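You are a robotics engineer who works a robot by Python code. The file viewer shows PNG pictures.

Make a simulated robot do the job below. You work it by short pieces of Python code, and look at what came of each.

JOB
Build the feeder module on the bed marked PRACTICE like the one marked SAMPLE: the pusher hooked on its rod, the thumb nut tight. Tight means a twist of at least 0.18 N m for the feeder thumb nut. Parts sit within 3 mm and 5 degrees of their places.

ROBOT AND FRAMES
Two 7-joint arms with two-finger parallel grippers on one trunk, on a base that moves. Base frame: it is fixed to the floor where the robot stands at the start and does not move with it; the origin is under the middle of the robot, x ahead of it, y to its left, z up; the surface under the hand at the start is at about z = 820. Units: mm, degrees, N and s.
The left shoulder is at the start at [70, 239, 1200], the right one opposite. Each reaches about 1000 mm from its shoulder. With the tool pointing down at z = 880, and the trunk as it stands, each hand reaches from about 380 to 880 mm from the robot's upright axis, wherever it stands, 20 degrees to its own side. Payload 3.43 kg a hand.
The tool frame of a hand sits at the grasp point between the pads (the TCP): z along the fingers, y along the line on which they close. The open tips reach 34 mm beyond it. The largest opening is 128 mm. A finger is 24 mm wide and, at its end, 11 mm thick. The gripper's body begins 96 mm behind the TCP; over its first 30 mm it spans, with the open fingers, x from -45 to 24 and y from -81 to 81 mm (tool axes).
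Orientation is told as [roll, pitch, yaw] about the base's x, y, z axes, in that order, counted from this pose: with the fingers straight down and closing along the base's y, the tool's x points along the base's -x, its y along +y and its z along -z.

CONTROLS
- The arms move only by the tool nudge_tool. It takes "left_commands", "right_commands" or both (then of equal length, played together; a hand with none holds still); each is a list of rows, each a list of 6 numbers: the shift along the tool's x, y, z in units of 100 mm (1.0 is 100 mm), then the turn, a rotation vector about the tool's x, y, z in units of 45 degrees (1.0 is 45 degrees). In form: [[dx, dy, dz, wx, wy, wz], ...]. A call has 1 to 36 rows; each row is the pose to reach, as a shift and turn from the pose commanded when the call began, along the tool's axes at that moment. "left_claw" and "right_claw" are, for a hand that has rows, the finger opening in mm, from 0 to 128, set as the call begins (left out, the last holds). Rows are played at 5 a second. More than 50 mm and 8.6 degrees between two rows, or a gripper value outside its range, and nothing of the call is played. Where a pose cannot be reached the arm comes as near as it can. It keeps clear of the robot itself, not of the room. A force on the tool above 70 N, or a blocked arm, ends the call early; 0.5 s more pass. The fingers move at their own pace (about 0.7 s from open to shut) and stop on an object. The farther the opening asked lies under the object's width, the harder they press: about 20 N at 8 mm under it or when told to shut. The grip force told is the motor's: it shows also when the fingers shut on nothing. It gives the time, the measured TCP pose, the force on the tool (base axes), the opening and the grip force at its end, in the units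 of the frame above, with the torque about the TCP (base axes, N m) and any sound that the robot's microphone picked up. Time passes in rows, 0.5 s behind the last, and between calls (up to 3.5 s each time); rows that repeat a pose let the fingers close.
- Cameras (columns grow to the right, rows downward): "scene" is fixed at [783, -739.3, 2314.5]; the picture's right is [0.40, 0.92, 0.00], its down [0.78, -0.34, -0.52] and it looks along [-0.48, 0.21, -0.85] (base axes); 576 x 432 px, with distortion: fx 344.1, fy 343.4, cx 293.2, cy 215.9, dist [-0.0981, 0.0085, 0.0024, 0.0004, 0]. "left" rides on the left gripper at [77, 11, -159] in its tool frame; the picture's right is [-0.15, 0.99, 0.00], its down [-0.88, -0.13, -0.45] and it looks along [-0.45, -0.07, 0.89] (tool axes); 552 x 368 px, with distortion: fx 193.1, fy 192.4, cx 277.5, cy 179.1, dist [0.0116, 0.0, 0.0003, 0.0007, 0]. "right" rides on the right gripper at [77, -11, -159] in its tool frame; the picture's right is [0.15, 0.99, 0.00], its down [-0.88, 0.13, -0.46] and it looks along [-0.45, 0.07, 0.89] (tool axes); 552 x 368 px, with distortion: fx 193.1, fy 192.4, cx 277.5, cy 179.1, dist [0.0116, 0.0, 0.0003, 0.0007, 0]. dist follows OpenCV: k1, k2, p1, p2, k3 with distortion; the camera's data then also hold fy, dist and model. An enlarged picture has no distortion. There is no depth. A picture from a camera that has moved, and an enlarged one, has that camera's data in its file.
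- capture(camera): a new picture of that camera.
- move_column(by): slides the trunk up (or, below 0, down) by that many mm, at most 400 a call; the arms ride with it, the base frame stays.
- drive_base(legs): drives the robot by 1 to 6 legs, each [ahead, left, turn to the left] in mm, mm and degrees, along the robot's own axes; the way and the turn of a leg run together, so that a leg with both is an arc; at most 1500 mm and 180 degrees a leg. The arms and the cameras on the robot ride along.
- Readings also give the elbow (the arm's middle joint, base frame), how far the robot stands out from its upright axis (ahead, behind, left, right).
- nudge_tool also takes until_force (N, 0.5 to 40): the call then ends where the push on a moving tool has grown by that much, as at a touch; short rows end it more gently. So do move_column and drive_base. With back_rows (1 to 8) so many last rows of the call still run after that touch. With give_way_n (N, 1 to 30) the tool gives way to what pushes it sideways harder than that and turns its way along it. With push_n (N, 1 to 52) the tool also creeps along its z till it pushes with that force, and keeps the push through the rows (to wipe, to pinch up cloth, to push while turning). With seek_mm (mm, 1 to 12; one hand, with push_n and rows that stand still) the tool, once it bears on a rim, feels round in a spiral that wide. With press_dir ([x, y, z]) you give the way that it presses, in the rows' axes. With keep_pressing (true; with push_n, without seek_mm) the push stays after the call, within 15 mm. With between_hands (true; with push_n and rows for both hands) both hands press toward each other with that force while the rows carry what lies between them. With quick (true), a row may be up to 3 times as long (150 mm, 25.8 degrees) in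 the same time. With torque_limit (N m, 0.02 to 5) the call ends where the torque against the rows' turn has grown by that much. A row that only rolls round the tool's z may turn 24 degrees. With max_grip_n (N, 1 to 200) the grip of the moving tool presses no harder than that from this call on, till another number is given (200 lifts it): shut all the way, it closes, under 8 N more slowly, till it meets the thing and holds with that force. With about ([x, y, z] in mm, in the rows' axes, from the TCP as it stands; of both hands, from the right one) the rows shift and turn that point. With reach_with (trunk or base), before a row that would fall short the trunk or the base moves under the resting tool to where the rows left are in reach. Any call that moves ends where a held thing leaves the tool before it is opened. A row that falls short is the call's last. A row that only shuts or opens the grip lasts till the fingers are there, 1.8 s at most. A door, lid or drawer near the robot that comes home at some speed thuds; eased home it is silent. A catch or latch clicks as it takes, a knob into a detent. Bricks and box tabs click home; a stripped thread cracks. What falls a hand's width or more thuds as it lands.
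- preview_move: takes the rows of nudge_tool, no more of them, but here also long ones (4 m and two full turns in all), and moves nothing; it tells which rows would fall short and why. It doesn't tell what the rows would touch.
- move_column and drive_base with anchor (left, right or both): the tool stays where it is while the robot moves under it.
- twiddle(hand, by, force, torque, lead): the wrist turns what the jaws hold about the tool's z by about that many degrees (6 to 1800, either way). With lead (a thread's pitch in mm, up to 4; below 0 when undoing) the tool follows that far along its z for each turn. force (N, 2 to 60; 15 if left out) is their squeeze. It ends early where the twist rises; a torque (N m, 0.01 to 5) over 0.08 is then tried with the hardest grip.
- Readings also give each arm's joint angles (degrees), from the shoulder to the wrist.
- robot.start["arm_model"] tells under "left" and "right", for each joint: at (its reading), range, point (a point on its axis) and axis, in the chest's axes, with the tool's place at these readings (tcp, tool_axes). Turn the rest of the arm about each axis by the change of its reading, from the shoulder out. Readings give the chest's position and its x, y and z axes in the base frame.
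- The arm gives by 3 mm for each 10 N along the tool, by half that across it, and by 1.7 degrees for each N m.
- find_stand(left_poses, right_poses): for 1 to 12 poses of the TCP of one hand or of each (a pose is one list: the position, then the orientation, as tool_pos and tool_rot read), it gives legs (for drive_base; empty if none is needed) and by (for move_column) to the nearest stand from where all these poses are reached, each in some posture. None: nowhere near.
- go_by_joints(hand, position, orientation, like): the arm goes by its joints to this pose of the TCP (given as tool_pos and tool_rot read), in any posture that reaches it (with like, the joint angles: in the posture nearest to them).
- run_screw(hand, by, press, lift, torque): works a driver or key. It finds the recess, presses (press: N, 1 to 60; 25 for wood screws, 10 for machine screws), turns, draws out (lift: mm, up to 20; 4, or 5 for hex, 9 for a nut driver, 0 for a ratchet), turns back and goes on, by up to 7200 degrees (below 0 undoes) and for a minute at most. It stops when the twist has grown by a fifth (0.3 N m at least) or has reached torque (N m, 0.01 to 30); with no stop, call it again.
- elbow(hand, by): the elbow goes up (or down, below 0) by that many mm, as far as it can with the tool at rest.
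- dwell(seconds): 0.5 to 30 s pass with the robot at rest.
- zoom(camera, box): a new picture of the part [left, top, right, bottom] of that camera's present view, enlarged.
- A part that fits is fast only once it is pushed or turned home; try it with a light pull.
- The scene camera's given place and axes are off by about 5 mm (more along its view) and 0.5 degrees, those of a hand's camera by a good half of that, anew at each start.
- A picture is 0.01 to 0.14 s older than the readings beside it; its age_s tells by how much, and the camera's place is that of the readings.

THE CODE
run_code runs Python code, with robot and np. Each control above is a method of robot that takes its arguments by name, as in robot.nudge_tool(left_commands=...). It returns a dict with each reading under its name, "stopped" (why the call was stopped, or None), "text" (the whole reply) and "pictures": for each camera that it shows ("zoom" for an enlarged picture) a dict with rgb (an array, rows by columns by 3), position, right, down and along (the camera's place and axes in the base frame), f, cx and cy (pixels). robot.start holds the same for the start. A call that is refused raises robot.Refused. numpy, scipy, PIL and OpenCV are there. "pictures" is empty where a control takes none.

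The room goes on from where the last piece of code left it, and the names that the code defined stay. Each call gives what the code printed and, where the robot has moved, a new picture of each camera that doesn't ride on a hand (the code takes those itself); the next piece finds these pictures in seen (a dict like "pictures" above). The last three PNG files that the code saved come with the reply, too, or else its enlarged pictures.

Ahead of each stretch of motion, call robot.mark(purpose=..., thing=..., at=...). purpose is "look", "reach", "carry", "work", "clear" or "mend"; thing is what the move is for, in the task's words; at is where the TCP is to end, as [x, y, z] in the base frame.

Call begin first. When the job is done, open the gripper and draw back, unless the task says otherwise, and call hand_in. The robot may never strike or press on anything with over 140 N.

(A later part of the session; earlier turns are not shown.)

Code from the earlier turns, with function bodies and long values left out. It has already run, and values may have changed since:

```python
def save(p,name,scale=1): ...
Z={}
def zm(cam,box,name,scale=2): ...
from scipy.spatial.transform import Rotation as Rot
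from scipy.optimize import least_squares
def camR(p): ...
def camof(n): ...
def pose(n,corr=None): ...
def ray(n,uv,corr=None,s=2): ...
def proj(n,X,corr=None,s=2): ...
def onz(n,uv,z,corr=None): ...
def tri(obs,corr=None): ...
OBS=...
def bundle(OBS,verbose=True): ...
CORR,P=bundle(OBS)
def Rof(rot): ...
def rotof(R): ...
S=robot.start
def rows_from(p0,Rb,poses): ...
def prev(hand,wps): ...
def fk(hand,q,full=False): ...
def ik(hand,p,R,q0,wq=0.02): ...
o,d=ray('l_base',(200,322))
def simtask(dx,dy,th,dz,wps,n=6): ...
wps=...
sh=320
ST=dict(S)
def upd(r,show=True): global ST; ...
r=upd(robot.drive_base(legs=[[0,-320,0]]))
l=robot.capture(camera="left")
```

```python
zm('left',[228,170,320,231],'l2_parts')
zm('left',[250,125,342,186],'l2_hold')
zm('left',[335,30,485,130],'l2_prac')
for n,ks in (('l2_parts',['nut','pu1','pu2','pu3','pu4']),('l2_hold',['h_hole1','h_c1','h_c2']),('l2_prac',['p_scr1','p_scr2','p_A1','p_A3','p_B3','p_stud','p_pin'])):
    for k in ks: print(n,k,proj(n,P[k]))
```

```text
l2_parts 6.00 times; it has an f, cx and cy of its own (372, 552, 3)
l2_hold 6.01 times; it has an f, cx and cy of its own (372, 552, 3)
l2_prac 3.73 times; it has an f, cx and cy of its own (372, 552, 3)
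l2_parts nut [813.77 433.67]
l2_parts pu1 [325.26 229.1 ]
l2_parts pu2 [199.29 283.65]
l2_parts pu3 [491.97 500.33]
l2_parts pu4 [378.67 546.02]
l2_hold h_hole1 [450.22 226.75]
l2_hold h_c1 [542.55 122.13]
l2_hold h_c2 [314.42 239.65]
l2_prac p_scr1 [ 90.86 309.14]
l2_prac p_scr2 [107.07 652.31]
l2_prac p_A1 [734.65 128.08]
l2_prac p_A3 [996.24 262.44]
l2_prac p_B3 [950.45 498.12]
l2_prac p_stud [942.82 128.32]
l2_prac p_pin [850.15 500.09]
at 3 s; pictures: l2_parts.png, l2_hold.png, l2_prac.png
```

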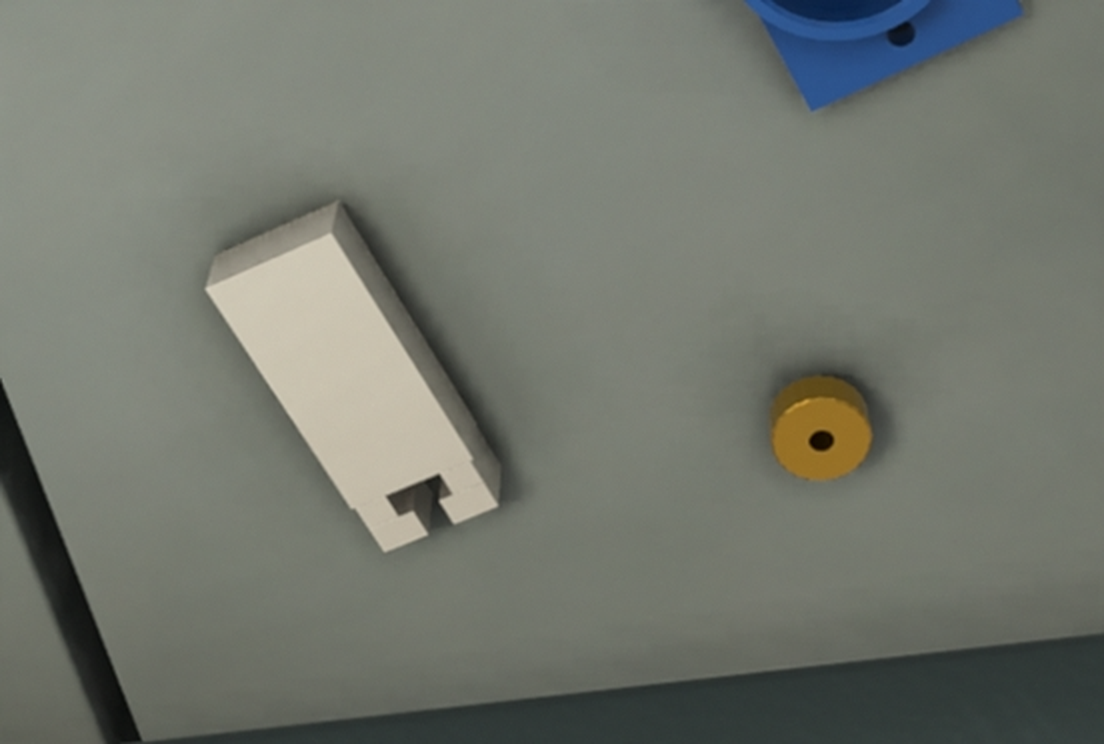

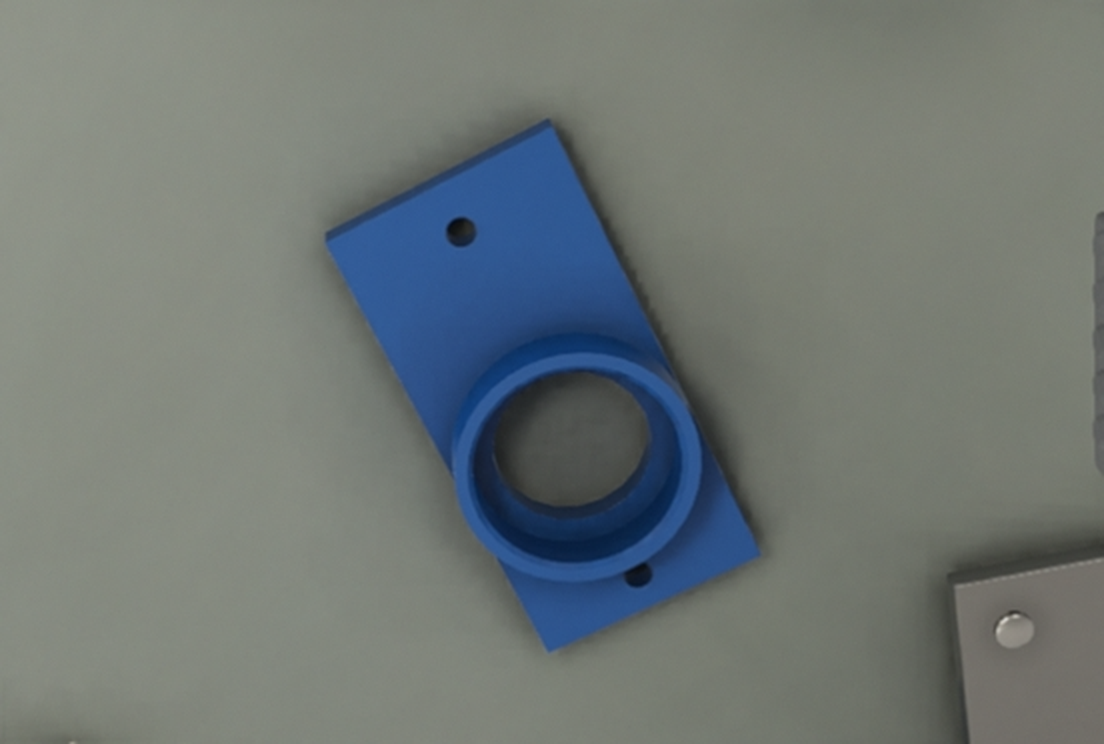

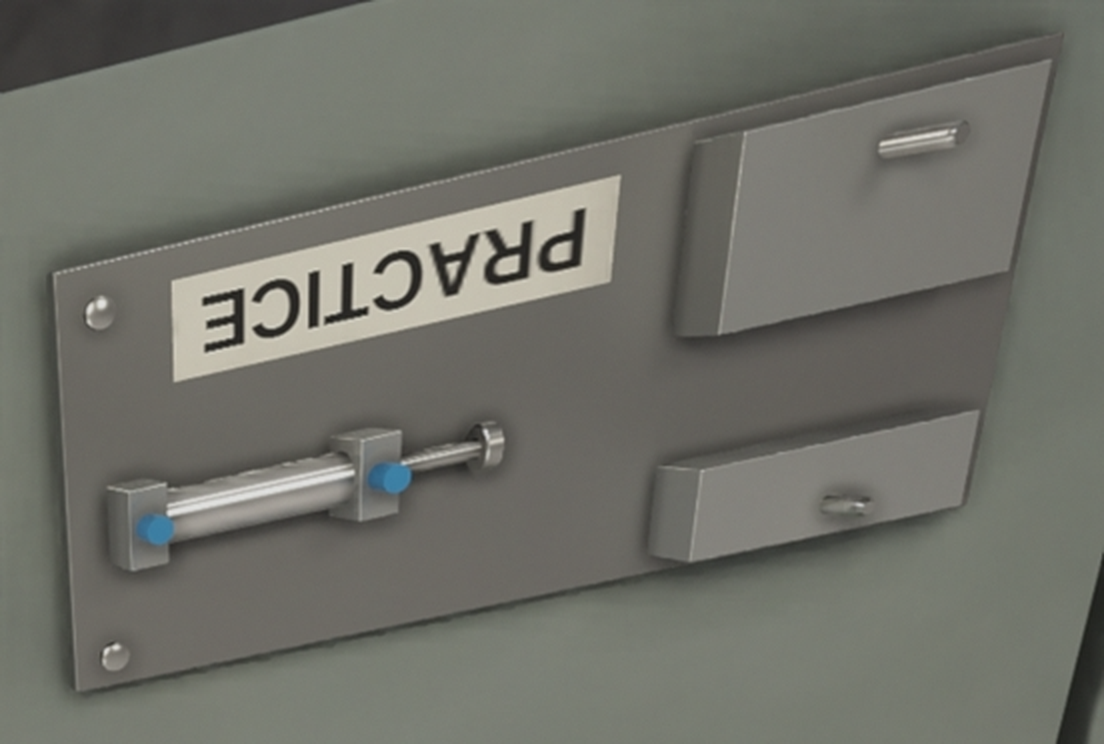

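```python
def camof(n): return n.split('_')[0]
class CD(dict):
    def __missing__(s,k): return s['M'+k[0]]
CORR=CD({'Ms':CORR['scene'],'Ml':CORR['left'],'Mr':CORR['right']})
def add(n,**kw):
    for k,uv in kw.items(): OBS[k]=[o for o in OBS.get(k,[]) if o[0]!=n]+[(n,uv)]
add('l2_parts',nut=(821,440),pu1=(331,233),pu2=(206,289),pu3=(498,505),pu4=(385,552))
add('l2_hold',h_hole1=(461,232),h_c1=(552,127),h_c2=(326,244),h_c3=(761,553),h_c4=(551,653),h_hole2=(638,574),h_col=(577,467),s_scr1=(1015,630))
add('s_parts',h_c3=(731,275),h_c4=(641,381),h_hole2=(667,311),h_col=(596,230))
add('l2_prac',p_scr1=(99,313),p_scr2=(115,657),p_A1=(745,132),p_A2=(721,334),p_A3=(1007,269),p_A4=(1051,60),p_B1=(701,470),p_B2=(690,561),p_B3=(962,504),p_B4=(979,410),p_lab1=(172,282),p_lab2=(174,382),p_lab3=(610,281),p_lab4=(621,175),p_blue1=(158,531),p_blue2=(395,479),p_stud=(960,133),p_pin=(864,506))
def bundle(OBS):
    keys=[k for k in OBS if len({camof(n) for n,_ in OBS[k]})>1]; X0=np.array([tri(OBS[k])[0] for k in keys])
    views=sorted({camof(n) for k in keys for n,_ in OBS[k]}-{'s'}); cams=['Ms','Ml','Mr']+views
    sig={'Ms':np.array([4,4,7,.4,.4,.4]),'Ml':np.array([2,2,3,.25,.25,.25]),'Mr':np.array([2,2,3,.25,.25,.25])}
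    for v in views: sig[v]=np.array([.5,.5,.5,.1,.1,.1])
    N=6*len(cams)
    def mk(x):
        raw={c:x[6*i:6*i+6] for i,c in enumerate(cams)}
        return raw,CD({c:(raw[c] if c[0]=='M' else raw[c]+raw['M'+c[0]]) for c in cams})
    by={}
    for i,k in enumerate(keys):
        for n,uv in OBS[k]: by.setdefault(n,[]).append((i,uv))
    def f(x):
        raw,corr=mk(x); X=x[N:].reshape(-1,3); r=[]
        for n,L in by.items(): r+=list(((proj(n,X[[i for i,_ in L]],corr)-np.array([u for _,u in L]))/1.2).ravel())
        for c in cams: r+=list(raw[c]/sig[c])
        return np.array(r)
    s=least_squares(f,np.r_[np.zeros(N),X0.ravel()],loss='soft_l1',f_scale=2)
    return mk(s.x)[1],dict(zip(keys,s.x[N:].reshape(-1,3)))
CORR,P=bundle(OBS); print(CORR)
for k in P: print(k,P[k],tri(OBS[k])[1])

from scipy.interpolate import PchipInterpolator
def cur(): return np.array(ST['left_tool_pos'],float),np.array(ST['left_tool_rot'],float)
def plan(wps,v=40,w=7.5,nmin=3):
    """wps: [x,y,z,roll,pitch,yaw]; smooth eased path from the present pose"""
    p0,e0=cur(); W=np.array([np.r_[p0,e0]]+[np.array(x,float) for x in wps])
    W[0,5]+=360*round((W[1,5]-W[0,5])/360)
    d=np.maximum(np.linalg.norm(np.diff(W[:,:3],axis=0),axis=1)/v,np.linalg.norm(np.diff(W[:,3:],axis=0),axis=1)/w)+1e-6
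    f=PchipInterpolator(np.r_[0,np.cumsum(d)],W); D=f(np.linspace(0,d.sum(),600))
    s=np.r_[0,np.cumsum(np.maximum(np.linalg.norm(np.diff(D[:,:3],axis=0),axis=1)/v,np.linalg.norm(np.diff(D[:,3:],axis=0),axis=1)/w)+1e-9)]
    n=nmin
    while True:
        i=np.arange(n); sp=np.minimum(1,np.minimum((i+1)/2.5,(n-i)/3.5))
        if sp.sum()>=s[-1]: break
        n+=1
    u=np.cumsum(sp)/sp.sum()*s[-1]
    T=np.stack([np.interp(u,s,D[:,j]) for j in range(6)],1)
    rows=np.array(rows_from(p0,Rof(e0),[(t[:3],Rof(t[3:])) for t in T]))
    for i in range(1,len(rows)):
        a=rows[i,3:]
        if np.linalg.norm(a-rows[i-1,3:])>4: rows[i,3:]=a*(1-8/np.linalg.norm(a))
    return rows.tolist(),T
def move(wps,claw=None,v=40,w=7.5,nmin=3,show=True,**kw):
    rows,T=plan(wps,v,w,nmin)
    if claw is not None: kw['left_claw']=claw
    r=robot.nudge_tool(left_commands=rows,**kw); print(len(rows),'rows; stopped:',r['stopped']); return upd(r,show)
pf=(P['pu1']+P['pu2'])/2; pr=(P['pu3']+P['pu4'])/2; ax=(pr-pf)/np.linalg.norm(pr-pf); print(pf,pr,np.degrees(np.arctan2(ax[1],ax[0])),np.linalg.norm(pr-pf))
Rg=Rof([0,10,198]); print(Rg)
tip=pf+ax*46; tip[2]=824; tcp=tip-34*Rg[:,2]; print(tcp,'camera',tcp+Rg@[77,11,-159])
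rows,T=plan([[630,-255,1090,0,5,100],[tcp[0]-5,tcp[1],930,0,10,198]]); print(len(rows)); print(np.array([t[:3]+Rof(t[3:])@[100,11,-175] for t in T]).max(0))
print(robot.preview_move(left_commands=rows)['text'])
```

```text
{'Ms': array([ 1.36,  0.52,  0.44, -0.4 ,  0.17,  0.49]), 'Ml': array([-1.15,  0.32, -1.45,  0.01, -0.18, -0.18]), 'Mr': array([ 0.84, -0.21,  1.29,  0.  ,  0.08, -0.12]), 'l': array([-1.09,  0.47, -1.61, -0.03, -0.15, -0.12]), 'l2': array([-1.29,  0.18, -1.32,  0.05, -0.23, -0.28]), 'r': array([ 0.89, -0.23,  1.32,  0.  ,  0.09, -0.14])}
p_scr1 [438.39 -35.82 830.57] [0.17 0.1  0.16 0.14]
p_scr2 [541.95 -28.59 830.22] [0.21 0.14 0.12 0.13]
p_blue1 [499.57 -25.77 859.32] [0.79 0.37 0.6  0.25]
p_blue2 [494.97  44.19 859.27] [0.33 0.21 0.28 0.15]
p_lab1 [433.05 -13.89 828.8 ] [0.39 0.08 0.31 0.23]
p_lab2 [460.75 -12.07 829.07] [0.51 0.15 0.29 0.15]
p_lab3 [451.85 117.48 829.05] [0.19 0.16 0.34 0.1 ]
p_lab4 [424.12 115.99 828.53] [0.12 0.14 0.01 0.11]
p_A1 [419.19 135.82 849.55] [0.54 0.17 0.06 0.41]
p_A2 [469.61 139.31 849.43] [0.24 0.06 0.08 0.27]
p_A3 [464.21 218.62 848.52] [0.23 0.13 0.22]
p_A4 [413.74 215.1  849.02] [0.18 0.14 0.06]
p_B1 [507.08 141.56 849.23] [0.48 0.35 0.13 0.18]
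p_B2 [534.12 143.84 848.99] [0.78 0.38 0.43 0.25]
p_B3 [528.54 222.87 849.66] [0.77 0.47 0.56 0.06]
p_B4 [501.96 221.2  848.76] [0.47 0.11 0.28 0.17]
p_stud [428.01 175.85 872.94] [0.48 0.16 0.35]
p_pin [522.3  182.41 862.26] [0.59 0.2  0.29 0.55]
s_scr1 [700.95 -67.75 830.71] [0.14 0.14 0.16]
s_scr2 [804.71 -60.92 830.6 ] [0.05 0.05]
s_lab3 [714.85  85.3  829.07] [0.49 0.16 0.61]
s_lab4 [687.24  83.72 828.8 ] [0.24 0.26 0.33]
s_nut [690.6  143.76 876.05] [0.27 0.13 0.16]
s_blue1 [762.83 -57.87 858.76] [0.01 0.01]
s_blue2 [758.01  11.9  858.78] [0.08 0.08]
s_A1 [681.91 103.63 849.19] [0.44 0.21 0.3 ]
s_push1 [740.57  36.1  845.06] [0.93 0.39 1.11]
s_push2 [773.07  38.06 846.92] [0.1 0.1]
s_hold1 [681.62 115.77 855.17] [0.24 0.18 0.24]
tube_top [ 472.23 -153.57  954.24] [0.19 0.07 0.15]
tube_bot [ 472.35 -153.45  820.65] [0.03 0.03]
h_hole1 [ 584.85 -188.25  828.92] [0.02 0.09 0.1  0.16]
h_c1 [ 564.7  -165.59  827.92] [0.33 0.05 0.09 0.21]
h_c2 [ 583.64 -218.57  828.  ] [0.16 0.15 0.31 0.33]
nut [ 781.69 -186.92  838.72] [0.22 0.19 0.03]
pu1 [ 703.93 -299.53  838.77] [0.29 0.03 0.07 0.34]
pu2 [ 715.04 -333.61  838.53] [0.54 0.4  0.07 0.26]
pu3 [ 790.38 -272.35  838.8 ] [0.29 0.17 0.17]
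pu4 [ 800.87 -304.42  838.8 ] [0.05 0.12 0.16]
h_c3 [ 673.19 -126.53  828.1 ] [0.16 0.16]
h_c4 [ 691.97 -178.95  829.23] [0.31 0.31]
h_hole2 [ 674.4  -156.02  828.41] [0.11 0.11]
h_col [ 639.48 -168.48  841.26] [0.15 0.15]
[ 709.49 -316.57  838.65] [ 795.62 -288.39  838.8 ] 18.11654194324546 90.62798916645345
[[ 0.94  0.31  0.17]
 [ 0.3  -0.95  0.05]
 [ 0.17  0.   -0.98]]
[ 747.59 -304.09  857.48] camera [ 796.85 -299.65 1027.44]
29
[ 810.75 -201.01 1346.08]
every row is in reach
at 3 s; pictures: scene
```

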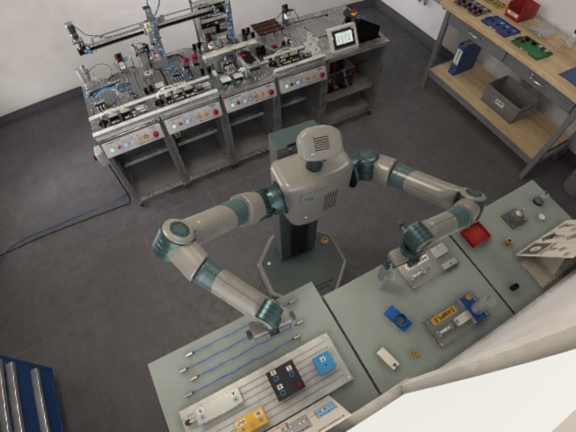

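```python
robot.mark(purpose="reach",thing="pusher",at=[747.6,-304.1,859])
r=move([[630,-255,1080,0,5,105],[747.6,-304.1,905,0,10,198.1]],claw=64,w=8)
print(r['pictures'].keys())
l=robot.capture(camera="left");save(l['pictures']['left'],'l.png',2)
def zat(cam,X,name,wpx=92):
    p=robot.capture(camera=cam)['pictures'][cam]; Z[name]=p
    u,v=proj(name,X,s=1); H,W=p['rgb'].shape[:2]; h=wpx*H/W
    if cam=='scene':
        x=(u-p['cx'])/p['f'];y=(v-p['cy'])/p['fy'];r2=x*x+y*y;k=1-.0981*r2+.0085*r2*r2;u=x*k*p['f']+p['cx'];v=y*k*p['fy']+p['cy']
    u=np.clip(u,wpx/2,W-wpx/2);v=np.clip(v,h/2,H-h/2)
    return zm(cam,[int(round(x)) for x in (u-wpx/2,v-h/2,u+wpx/2,v+h/2)],name)
zat('left',(pf+pr)/2,'l3_push',140)
zat('left',P['nut'],'l3_nut',92)
```

```text
27 rows; stopped: None
t: 9.3
left_tool_pos: [748.5, -302.9, 905.2]
left_tool_rot: [0.1, 10.0, -162.0]
left_force: [-0.2, -0.9, 0.1]
left_ft_torque: [-0.04, -0.04, -0.04]
left_grip_width: 64.0
left_gripper_force: 0.0
left_joint angles: [93.4, 7.2, -107.1, 66.2, -90.2, 73.6, 77.8]
left_elbow: [497.0, -56.6, 1214.9]
left joints allow a turn about the tool's z of: [240.0, -90.0]
robot x, y, heading: [-3.1, -318.6, 0.1]
chest position: [5.7, -320.4, 1198.9]
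dict_keys([])
l3_push 3.95 times; it has an f, cx and cy of its own (372, 552, 3)
l3_nut 5.99 times; it has an f, cx and cy of its own (372, 552, 3)
at 9 s; pictures: scene, l.png, l3_push.png, l3_nut.png
```

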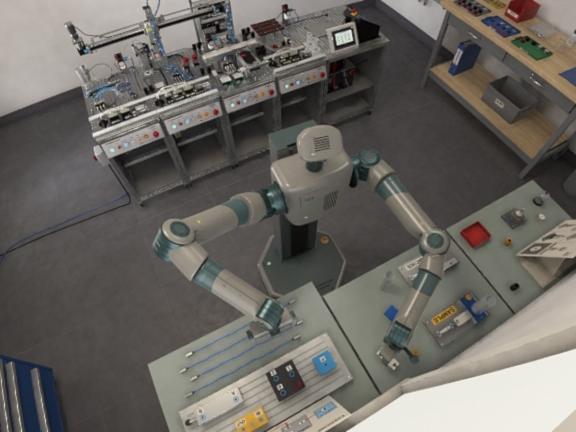

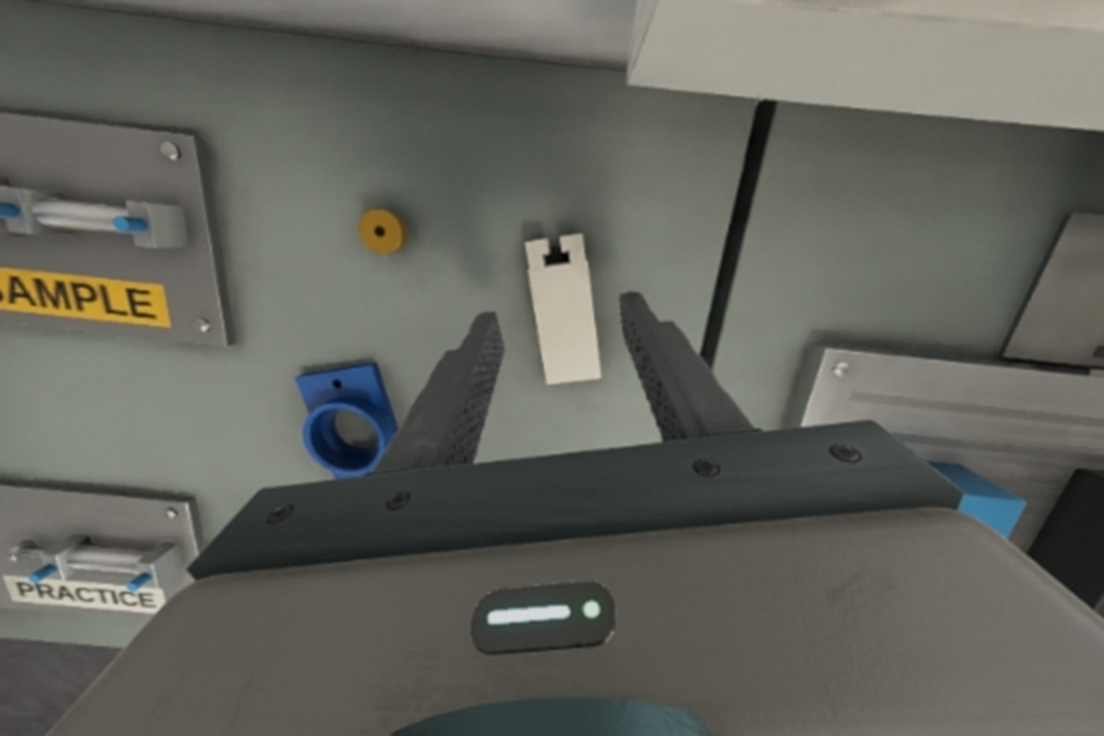

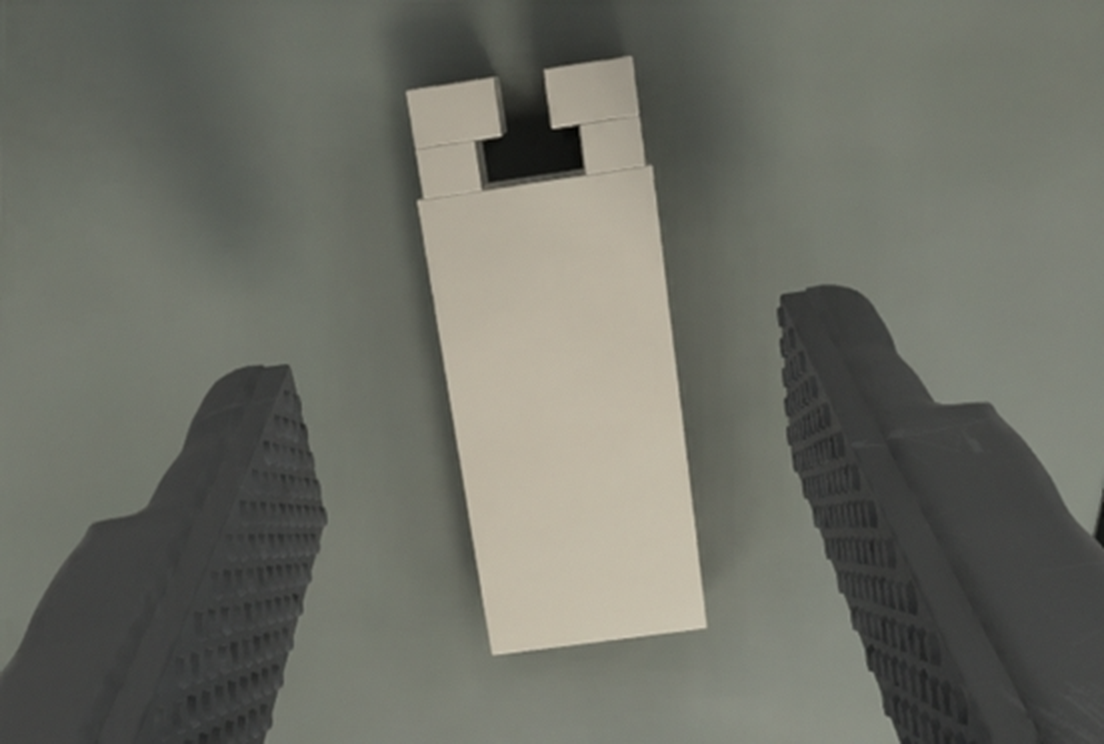

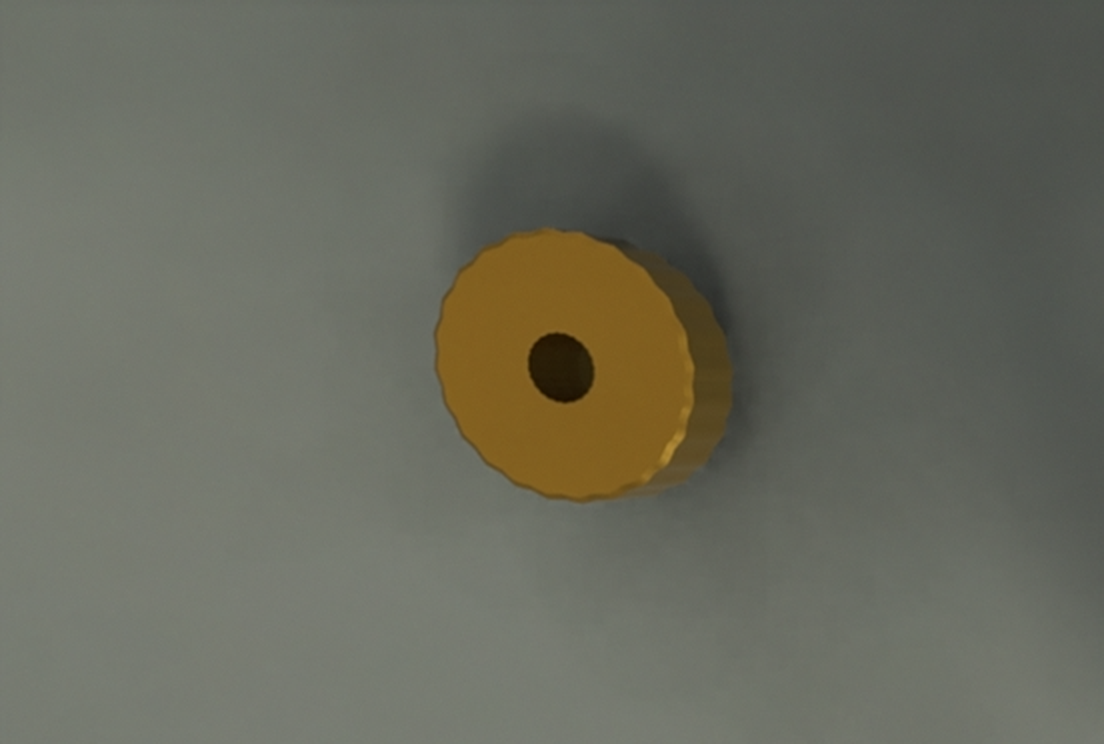

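```python
add('l3_push',pu1=(492,655),pu2=(707,628),pu3=(406,91),pu4=(631,56))
add('l3_nut',nut=(561,367))
zat('left',P['h_col']+[10,0,0],'l3_hold',92)
zat('left',[750,-40,835],'l3_samp',180)
zat('left',[490,20,835],'l3_prac',110)
CORR,P=bundle(OBS); print(CORR)
for k in ('pu1','pu2','pu3','pu4','nut','p_lab1','p_A1','tube_bot','h_c1'): print(k,P[k],tri(OBS[k])[1])
def totool(X):
    p,e=cur(); return (np.array(X)-p)@Rof(e)
def ontool(n,uv,axis,val,corr=None):
    p,e=cur(); R=Rof(e); o,d=ray(n,uv,corr); o=(o-p)@R; d=d@R; return o+d*(val-o[axis])/d[axis]
M=CD({k:v for k,v in CORR.items() if k[0]=='M'})
for uv in [(289,365),(326,520),(781,295),(786,450)]: print('tip',ontool('l3_push',uv,2,34,M))
zt=P['pu1'][2]
pts={k:onz('l3_push',uv,zt) for k,uv in dict(a=(476,141),b=(482,189),c=(585,175),d=(580,124),e=(494,78),f=(501,136),g=(551,128),h=(544,70),i=(417,201),j=(652,165)).items()}
for a,b in ('ab','bc','cd','da','eh','fg','ef','ij'): print(a,b,np.linalg.norm(pts[a]-pts[b]).round(2))
```

```text
l3_hold 5.99 times; it has an f, cx and cy of its own (372, 552, 3)
l3_samp 3.11 times; it has an f, cx and cy of its own (372, 552, 3)
l3_prac 5.04 times; it has an f, cx and cy of its own (372, 552, 3)
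{'Ms': array([ 1.46,  0.34,  0.82, -0.42,  0.16,  0.51]), 'Ml': array([-1.64,  0.46, -1.2 ,  0.01, -0.21, -0.19]), 'Mr': array([ 0.46, -0.16,  1.26,  0.  ,  0.05, -0.13]), 'l': array([-1.59,  0.62, -1.32, -0.04, -0.19, -0.13]), 'l2': array([-1.76,  0.33, -1.15,  0.04, -0.26, -0.29]), 'l3': array([-1.66,  0.45, -1.17,  0.01, -0.22, -0.19]), 'r': array([ 0.49, -0.17,  1.3 ,  0.  ,  0.06, -0.15])}
pu1 [ 703.94 -300.23  839.03] [0.3  0.01 0.06 0.32 0.05]
pu2 [ 714.99 -334.3   838.88] [0.57 0.37 0.07 0.26 0.1 ]
pu3 [ 790.32 -273.04  839.06] [0.29 0.16 0.17 0.01]
pu4 [ 800.83 -305.1   839.05] [0.06 0.12 0.16 0.03]
nut [ 781.77 -187.65  838.8 ] [0.26 0.15 0.04 0.09]
p_lab1 [433.22 -14.69 828.87] [0.38 0.08 0.31 0.23]
p_A1 [419.39 134.98 849.51] [0.54 0.16 0.05 0.42]
tube_bot [ 472.49 -154.21  820.83] [0.03 0.03]
h_c1 [ 564.79 -166.35  828.12] [0.33 0.05 0.1  0.2 ]
tip [ 10.43 -33.42  34.  ]
tip [-13.02 -33.25  34.  ]
tip [10.58 32.69 34.  ]
tip [-11.64  31.8   34.  ]
a b 7.08
b c 15.72
c d 7.46
d a 15.78
e h 7.5
f g 7.58
e f 8.37
i j 35.94
at 9 s; pictures: l3_hold.png, l3_samp.png, l3_prac.png
```

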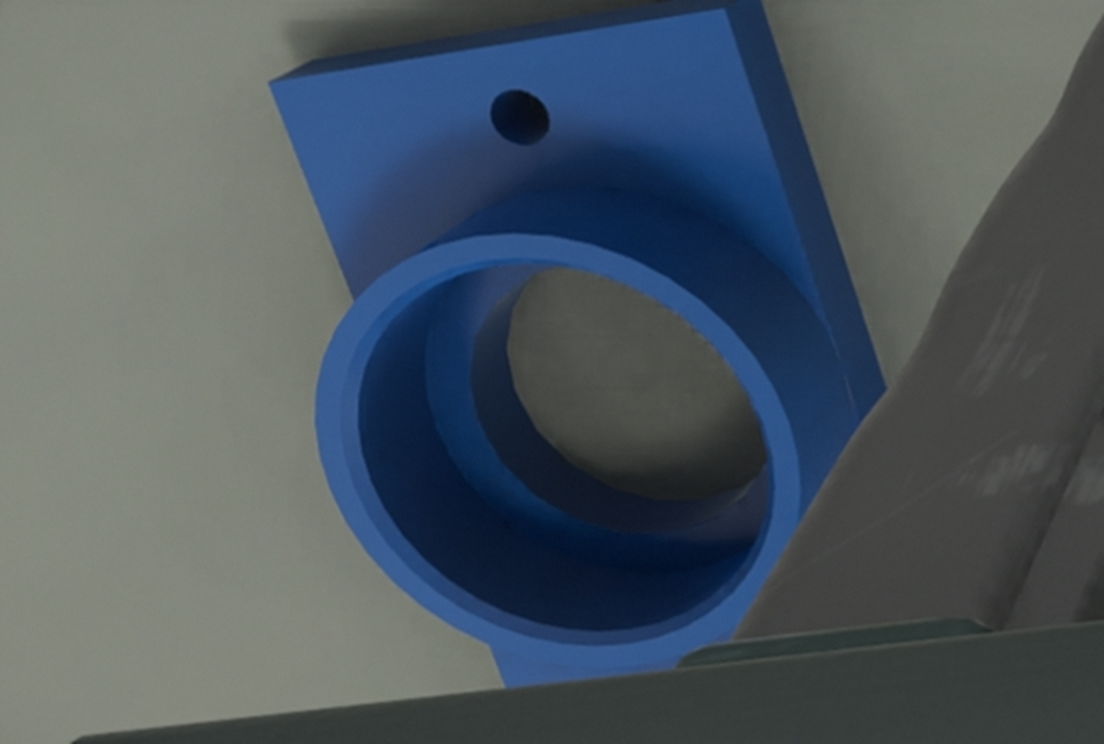

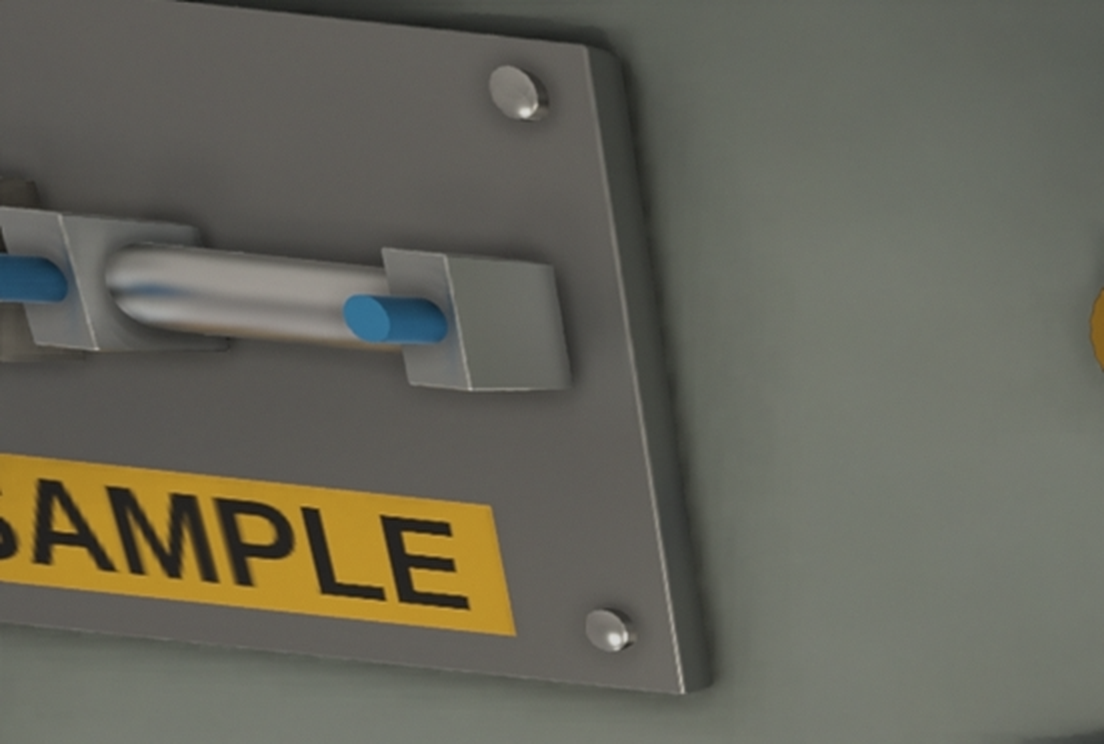

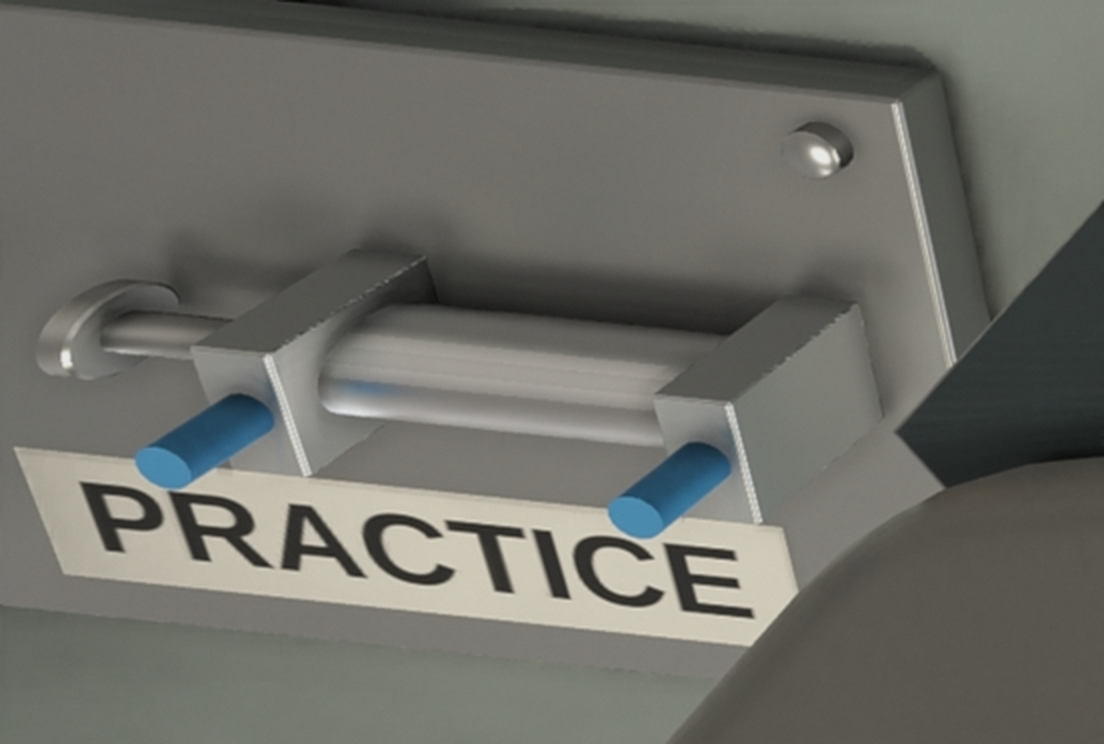

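```python
add('l3_hold',h_c3=(269,83),h_c4=(725,9),h_hole2=(520,117))
add('l3_samp',s_scr1=(607,630),s_scr2=(514,92),s_blue1=(366,318))
add('l3_prac',p_blue1=(635,516),p_blue2=(163,467),p_lab2=(782,529),p_lab3=(14,447),p_lab4=(64,574),p_scr2=(810,158))
CORR,P=bundle(OBS); print(CORR)
for k in ('pu1','pu2','pu3','pu4','nut','p_lab1','p_A1','tube_bot','h_c1','h_hole2','p_blue1'): print(k,P[k],tri(OBS[k])[1])
pf=(P['pu1']+P['pu2'])/2; pr=(P['pu3']+P['pu4'])/2; ax=(pr-pf)/np.linalg.norm(pr-pf); yaw=180+np.degrees(np.arctan2(ax[1],ax[0]))
Rg=Rof([0,10,yaw]); tip=pf+ax*47; tip[2]=825.5; tcp=tip-34*Rg[:,2]; print(tcp,yaw)
robot.mark(purpose="reach",thing="pusher",at=tcp.tolist())
r=move([[*tcp,0,10,yaw]],v=20)
def grip(w,n=1,**kw):
    r=robot.nudge_tool(left_commands=[[0]*6]*n,left_claw=w,**kw); print('stopped:',r['stopped']); return upd(r)
if r['stopped'] is None and abs(r['left_force'][2])<4: r=grip(0)
zat('left',(pf+pr)/2,'l4_push',160)
```

```text
{'Ms': array([ 1.37,  0.5 ,  1.18, -0.41,  0.16,  0.53]), 'Ml': array([-1.67,  0.91, -0.94,  0.06, -0.22, -0.19]), 'Mr': array([ 0.52, -0.05,  1.42,  0.03,  0.05, -0.11]), 'l': array([-1.63,  1.06, -1.1 ,  0.01, -0.2 , -0.11]), 'l2': array([-1.78,  0.83, -0.89,  0.11, -0.27, -0.27]), 'l3': array([-1.69,  0.91, -0.87,  0.08, -0.21, -0.21]), 'r': array([ 0.56, -0.06,  1.46,  0.04,  0.06, -0.13])}
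pu1 [ 703.77 -300.29  838.94] [0.26 0.04 0.07 0.36 0.05]
pu2 [ 714.81 -334.34  838.77] [0.62 0.41 0.05 0.22 0.11]
pu3 [ 790.1  -273.11  838.92] [0.26 0.15 0.23 0.06]
pu4 [ 800.61 -305.15  838.87] [0.09 0.07 0.12 0.09]
nut [ 781.53 -187.76  838.78] [0.22 0.14 0.1  0.04]
p_lab1 [433.25 -14.78 829.01] [0.39 0.07 0.3  0.22]
p_A1 [419.49 134.87 849.63] [0.52 0.16 0.05 0.41]
tube_bot [ 472.45 -154.25  820.98] [0.03 0.03]
h_c1 [ 564.71 -166.43  828.18] [0.31 0.03 0.06 0.23]
h_hole2 [ 674.26 -157.04  828.46] [0.06 0.2  0.14]
p_blue1 [499.91 -26.35 859.37] [0.94 0.3  0.51 0.28 0.53]
[ 748.34 -304.53  858.98] 198.1345711627981
5 rows; stopped: None
t: 10.8
left_tool_pos: [744.7, -303.8, 859.4]
left_tool_rot: [0.1, 10.0, -162.0]
left_force: [-0.7, 0.0, -0.1]
left_ft_torque: [-0.05, -0.01, -0.01]
left_grip_width: 64.0
left_gripper_force: 0.1
left_joint angles: [89.8, 6.5, -108.4, 64.9, -92.5, 70.7, 78.2]
left_elbow: [501.4, -57.7, 1190.5]
left joints allow a turn about the tool's z of: [250.0, -90.0]
robot x, y, heading: [-3.1, -318.6, 0.1]
chest position: [5.8, -320.4, 1198.9]
stopped: None
t: 11.6
left_tool_pos: [745.6, -303.8, 857.7]
left_tool_rot: [-0.1, 9.9, -162.2]
left_force: [0.2, -0.2, 0.5]
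left_mean force: [0.19, 0.15, 0.02]
left_ft_torque: [0.01, 0.01, -0.02]
left_grip_width: 0.2
left_gripper_force: 16.0
left_joint angles: [89.7, 6.4, -108.4, 64.7, -92.4, 70.8, 78.1]
left_elbow: [500.3, -59.9, 1188.1]
left joints allow a turn about the tool's z of: [250.0, -90.0]
robot x, y, heading: [-3.1, -318.6, 0.1]
chest position: [5.7, -320.3, 1198.9]
l4_push 3.46 times; it has an f, cx and cy of its own (372, 552, 3)
at 12 s; pictures: scene, l4_push.png
```

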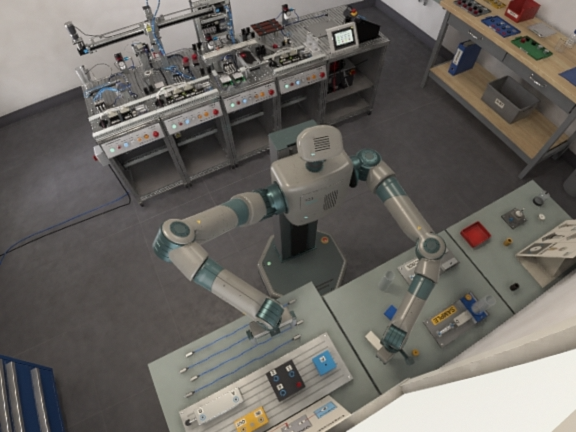

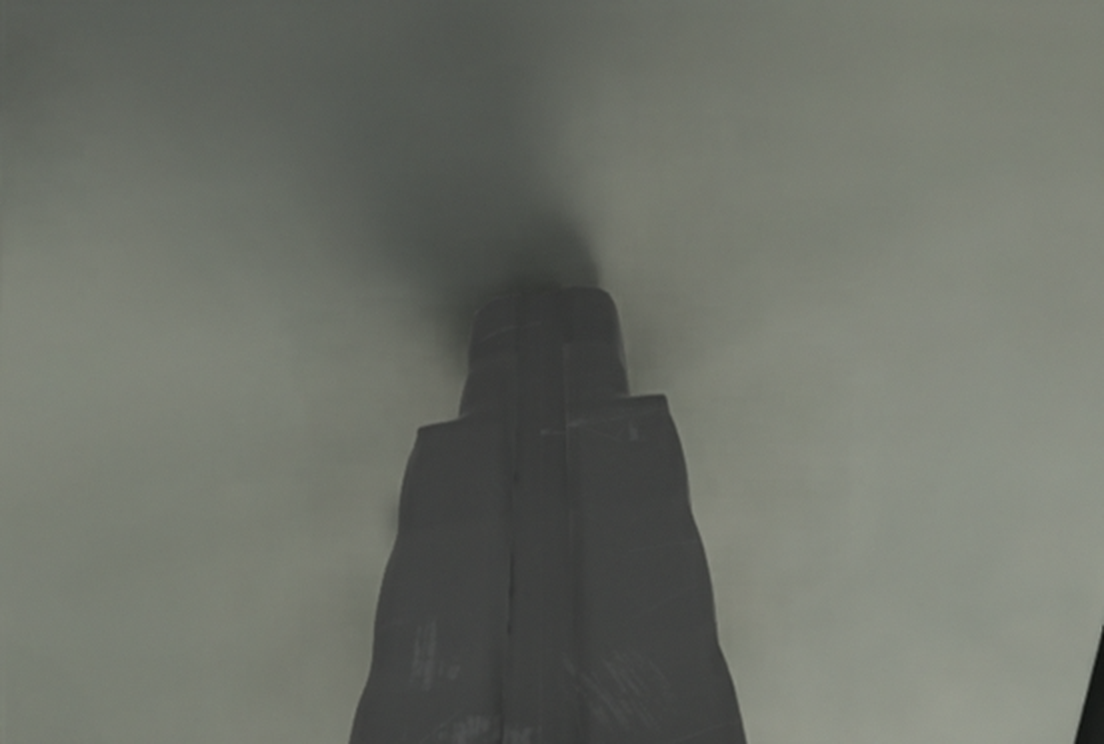

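```python
print(r['text'])
l=robot.capture(camera="left");save(l['pictures']['left'],'l.png',2)
zat('scene',[690,-290,830],'s_push2',96)
zat('right',[690,-310,830],'r2_push',92)
```

```text
t: 11.6
left_tool_pos: [745.6, -303.8, 857.7]
left_tool_rot: [-0.1, 9.9, -162.2]
left_force: [0.2, -0.2, 0.5]
left_mean force: [0.19, 0.15, 0.02]
left_ft_torque: [0.01, 0.01, -0.02]
left_grip_width: 0.2
left_gripper_force: 16.0
left_joint angles: [89.7, 6.4, -108.4, 64.7, -92.4, 70.8, 78.1]
left_elbow: [500.3, -59.9, 1188.1]
right_tool_pos: [515.6, -695.0, 1109.3]
right_tool_rot: [0.1, 0.1, 0.2]
right_force: [-0.1, 0.2, 0.0]
right_mean force: [-0.22, 0.2, -0.14]
right_ft_torque: [-0.04, -0.03, 0.02]
right_grip_width: 127.9
right_gripper_force: 0.1
right_joint angles: [-28.0, 132.2, 26.2, 113.0, 121.9, -69.2, 36.9]
right_elbow: [238.9, -865.7, 1446.6]
left joints allow a turn about the tool's z of: [250.0, -90.0]
trunk travel left (down, up): [-680.0, 260.0]
robot x, y, heading: [-3.1, -318.6, 0.1]
stands out: [813.0, 299.0, 339.0, 637.0]
chest position: [5.7, -320.3, 1198.9]
chest axes: [[1.0, 0.0029, -0.0043], [-0.0029, 1.0, 0.0015], [0.0043, -0.0015, 1.0]]
s_push2 5.63 times; it has an f, cx and cy of its own (435, 576, 3)
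r2_push 6.11 times; it has an f, cx and cy of its own (372, 552, 3)
at 12 s; pictures: l.png, s_push2.png, r2_push.png
```

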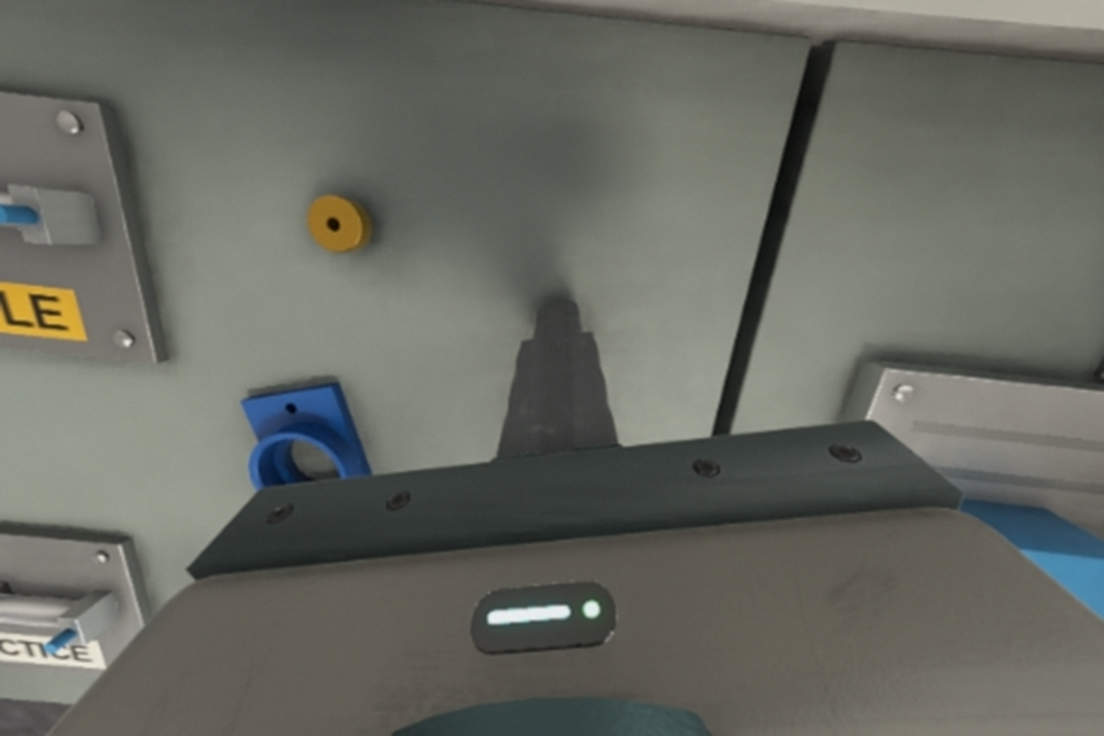

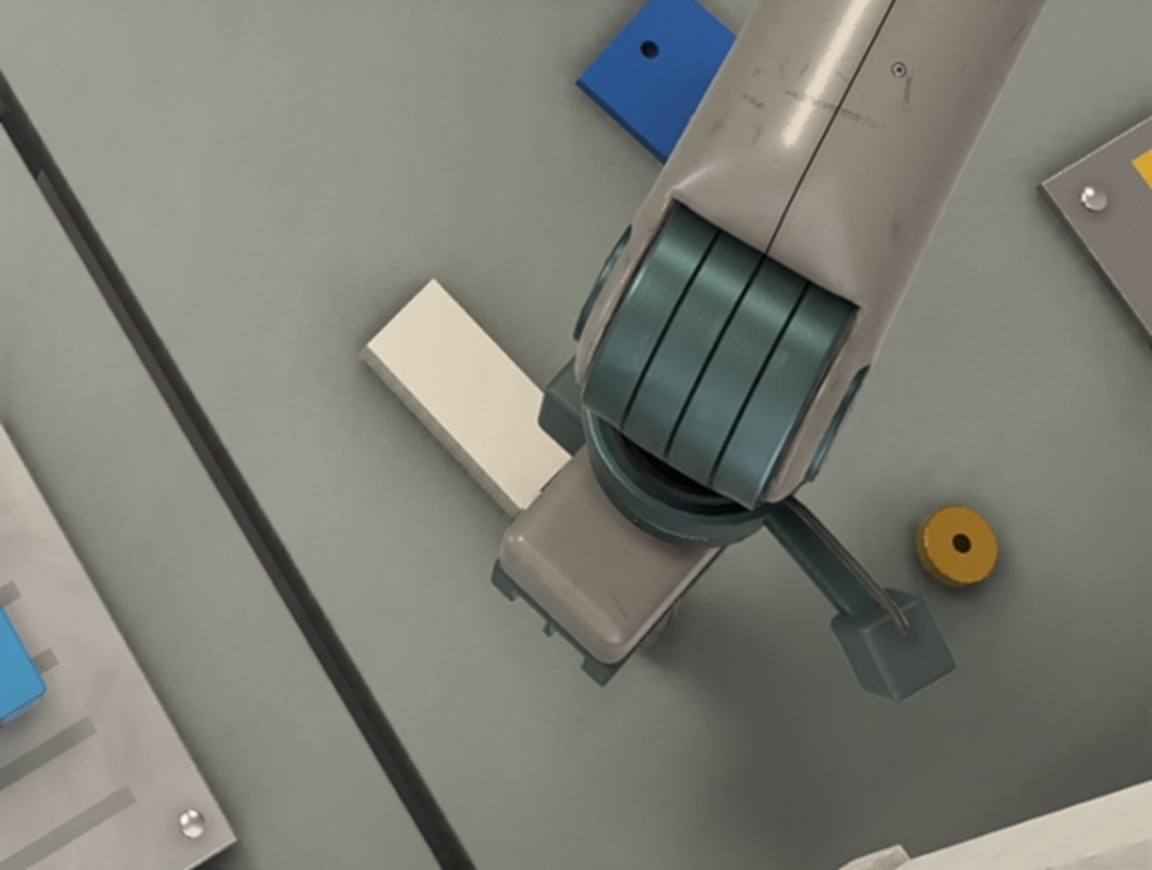

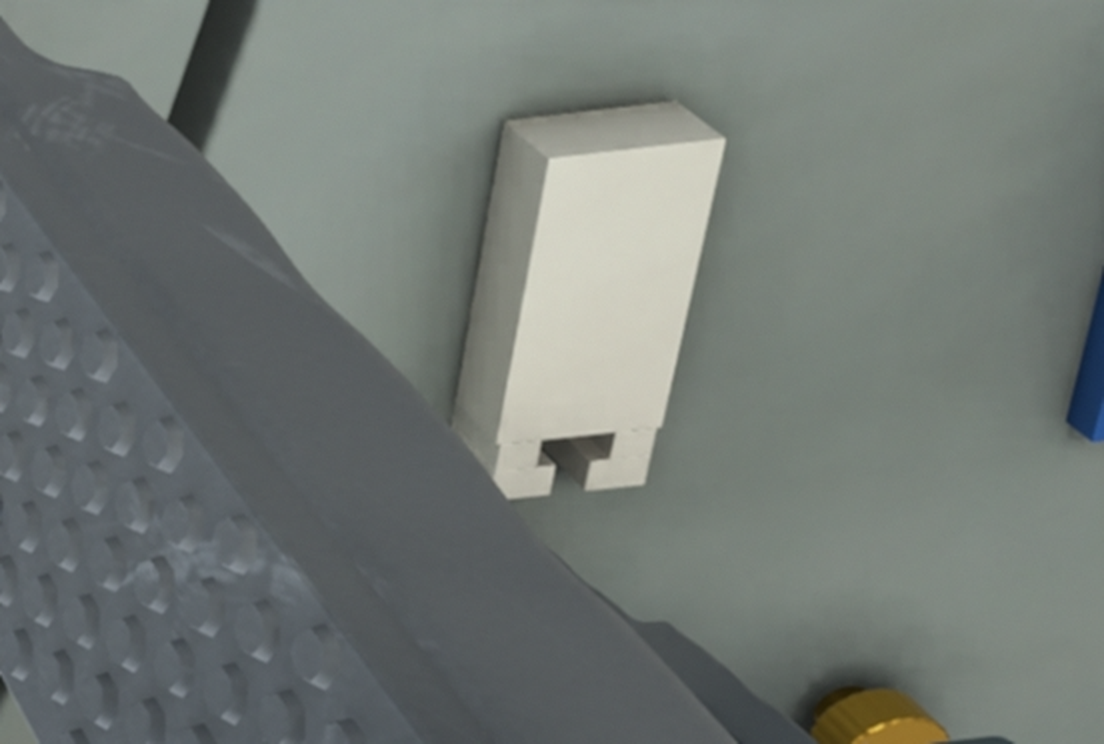

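```python
q1=onz('r2_push',(725,138),838.9);q2=onz('r2_push',(549,158),838.9);q3=onz('r2_push',(644,484),838.9)
print(q1,q2,q3,onz('s_push2',(434,279),838.9),onz('s_push2',(366,347),838.9))
print('shift',q1-P['pu1'],q2-P['pu2'],q3-P['pu3'])
zat('left',P['nut'],'l4_nut',92); print(proj('l4_nut',P['nut']))
zat('left',P['h_hole2'],'l4_hold',92); print(proj('l4_hold',P['h_hole2']),proj('l4_hold',P['h_c3']),proj('l4_hold',P['h_c4']))
zat('right',[748,-304,880],'r2_hand',140)
print(ontool('l4_push',(540,290),2,34))
```

```text
[ 623.77 -311.47  838.9 ] [ 633.9  -345.63  838.9 ] [ 710.81 -286.31  838.9 ] [ 625.43 -311.16  838.9 ] [ 635.96 -346.31  838.9 ]
shift [-80.   -11.17  -0.04] [-80.91 -11.29   0.13] [-79.29 -13.2   -0.02]
l4_nut 6.06 times; it has an f, cx and cy of its own (372, 552, 3)
[548.36 372.38]
l4_hold 6.08 times; it has an f, cx and cy of its own (372, 552, 3)
[542.98 369.1 ] [238.26 326.79] [785.62 241.38]
r2_hand 4.00 times; it has an f, cx and cy of its own (372, 552, 3)
[11.22  0.31 34.  ]
at 12 s; pictures: l4_nut.png, l4_hold.png, r2_hand.png
```

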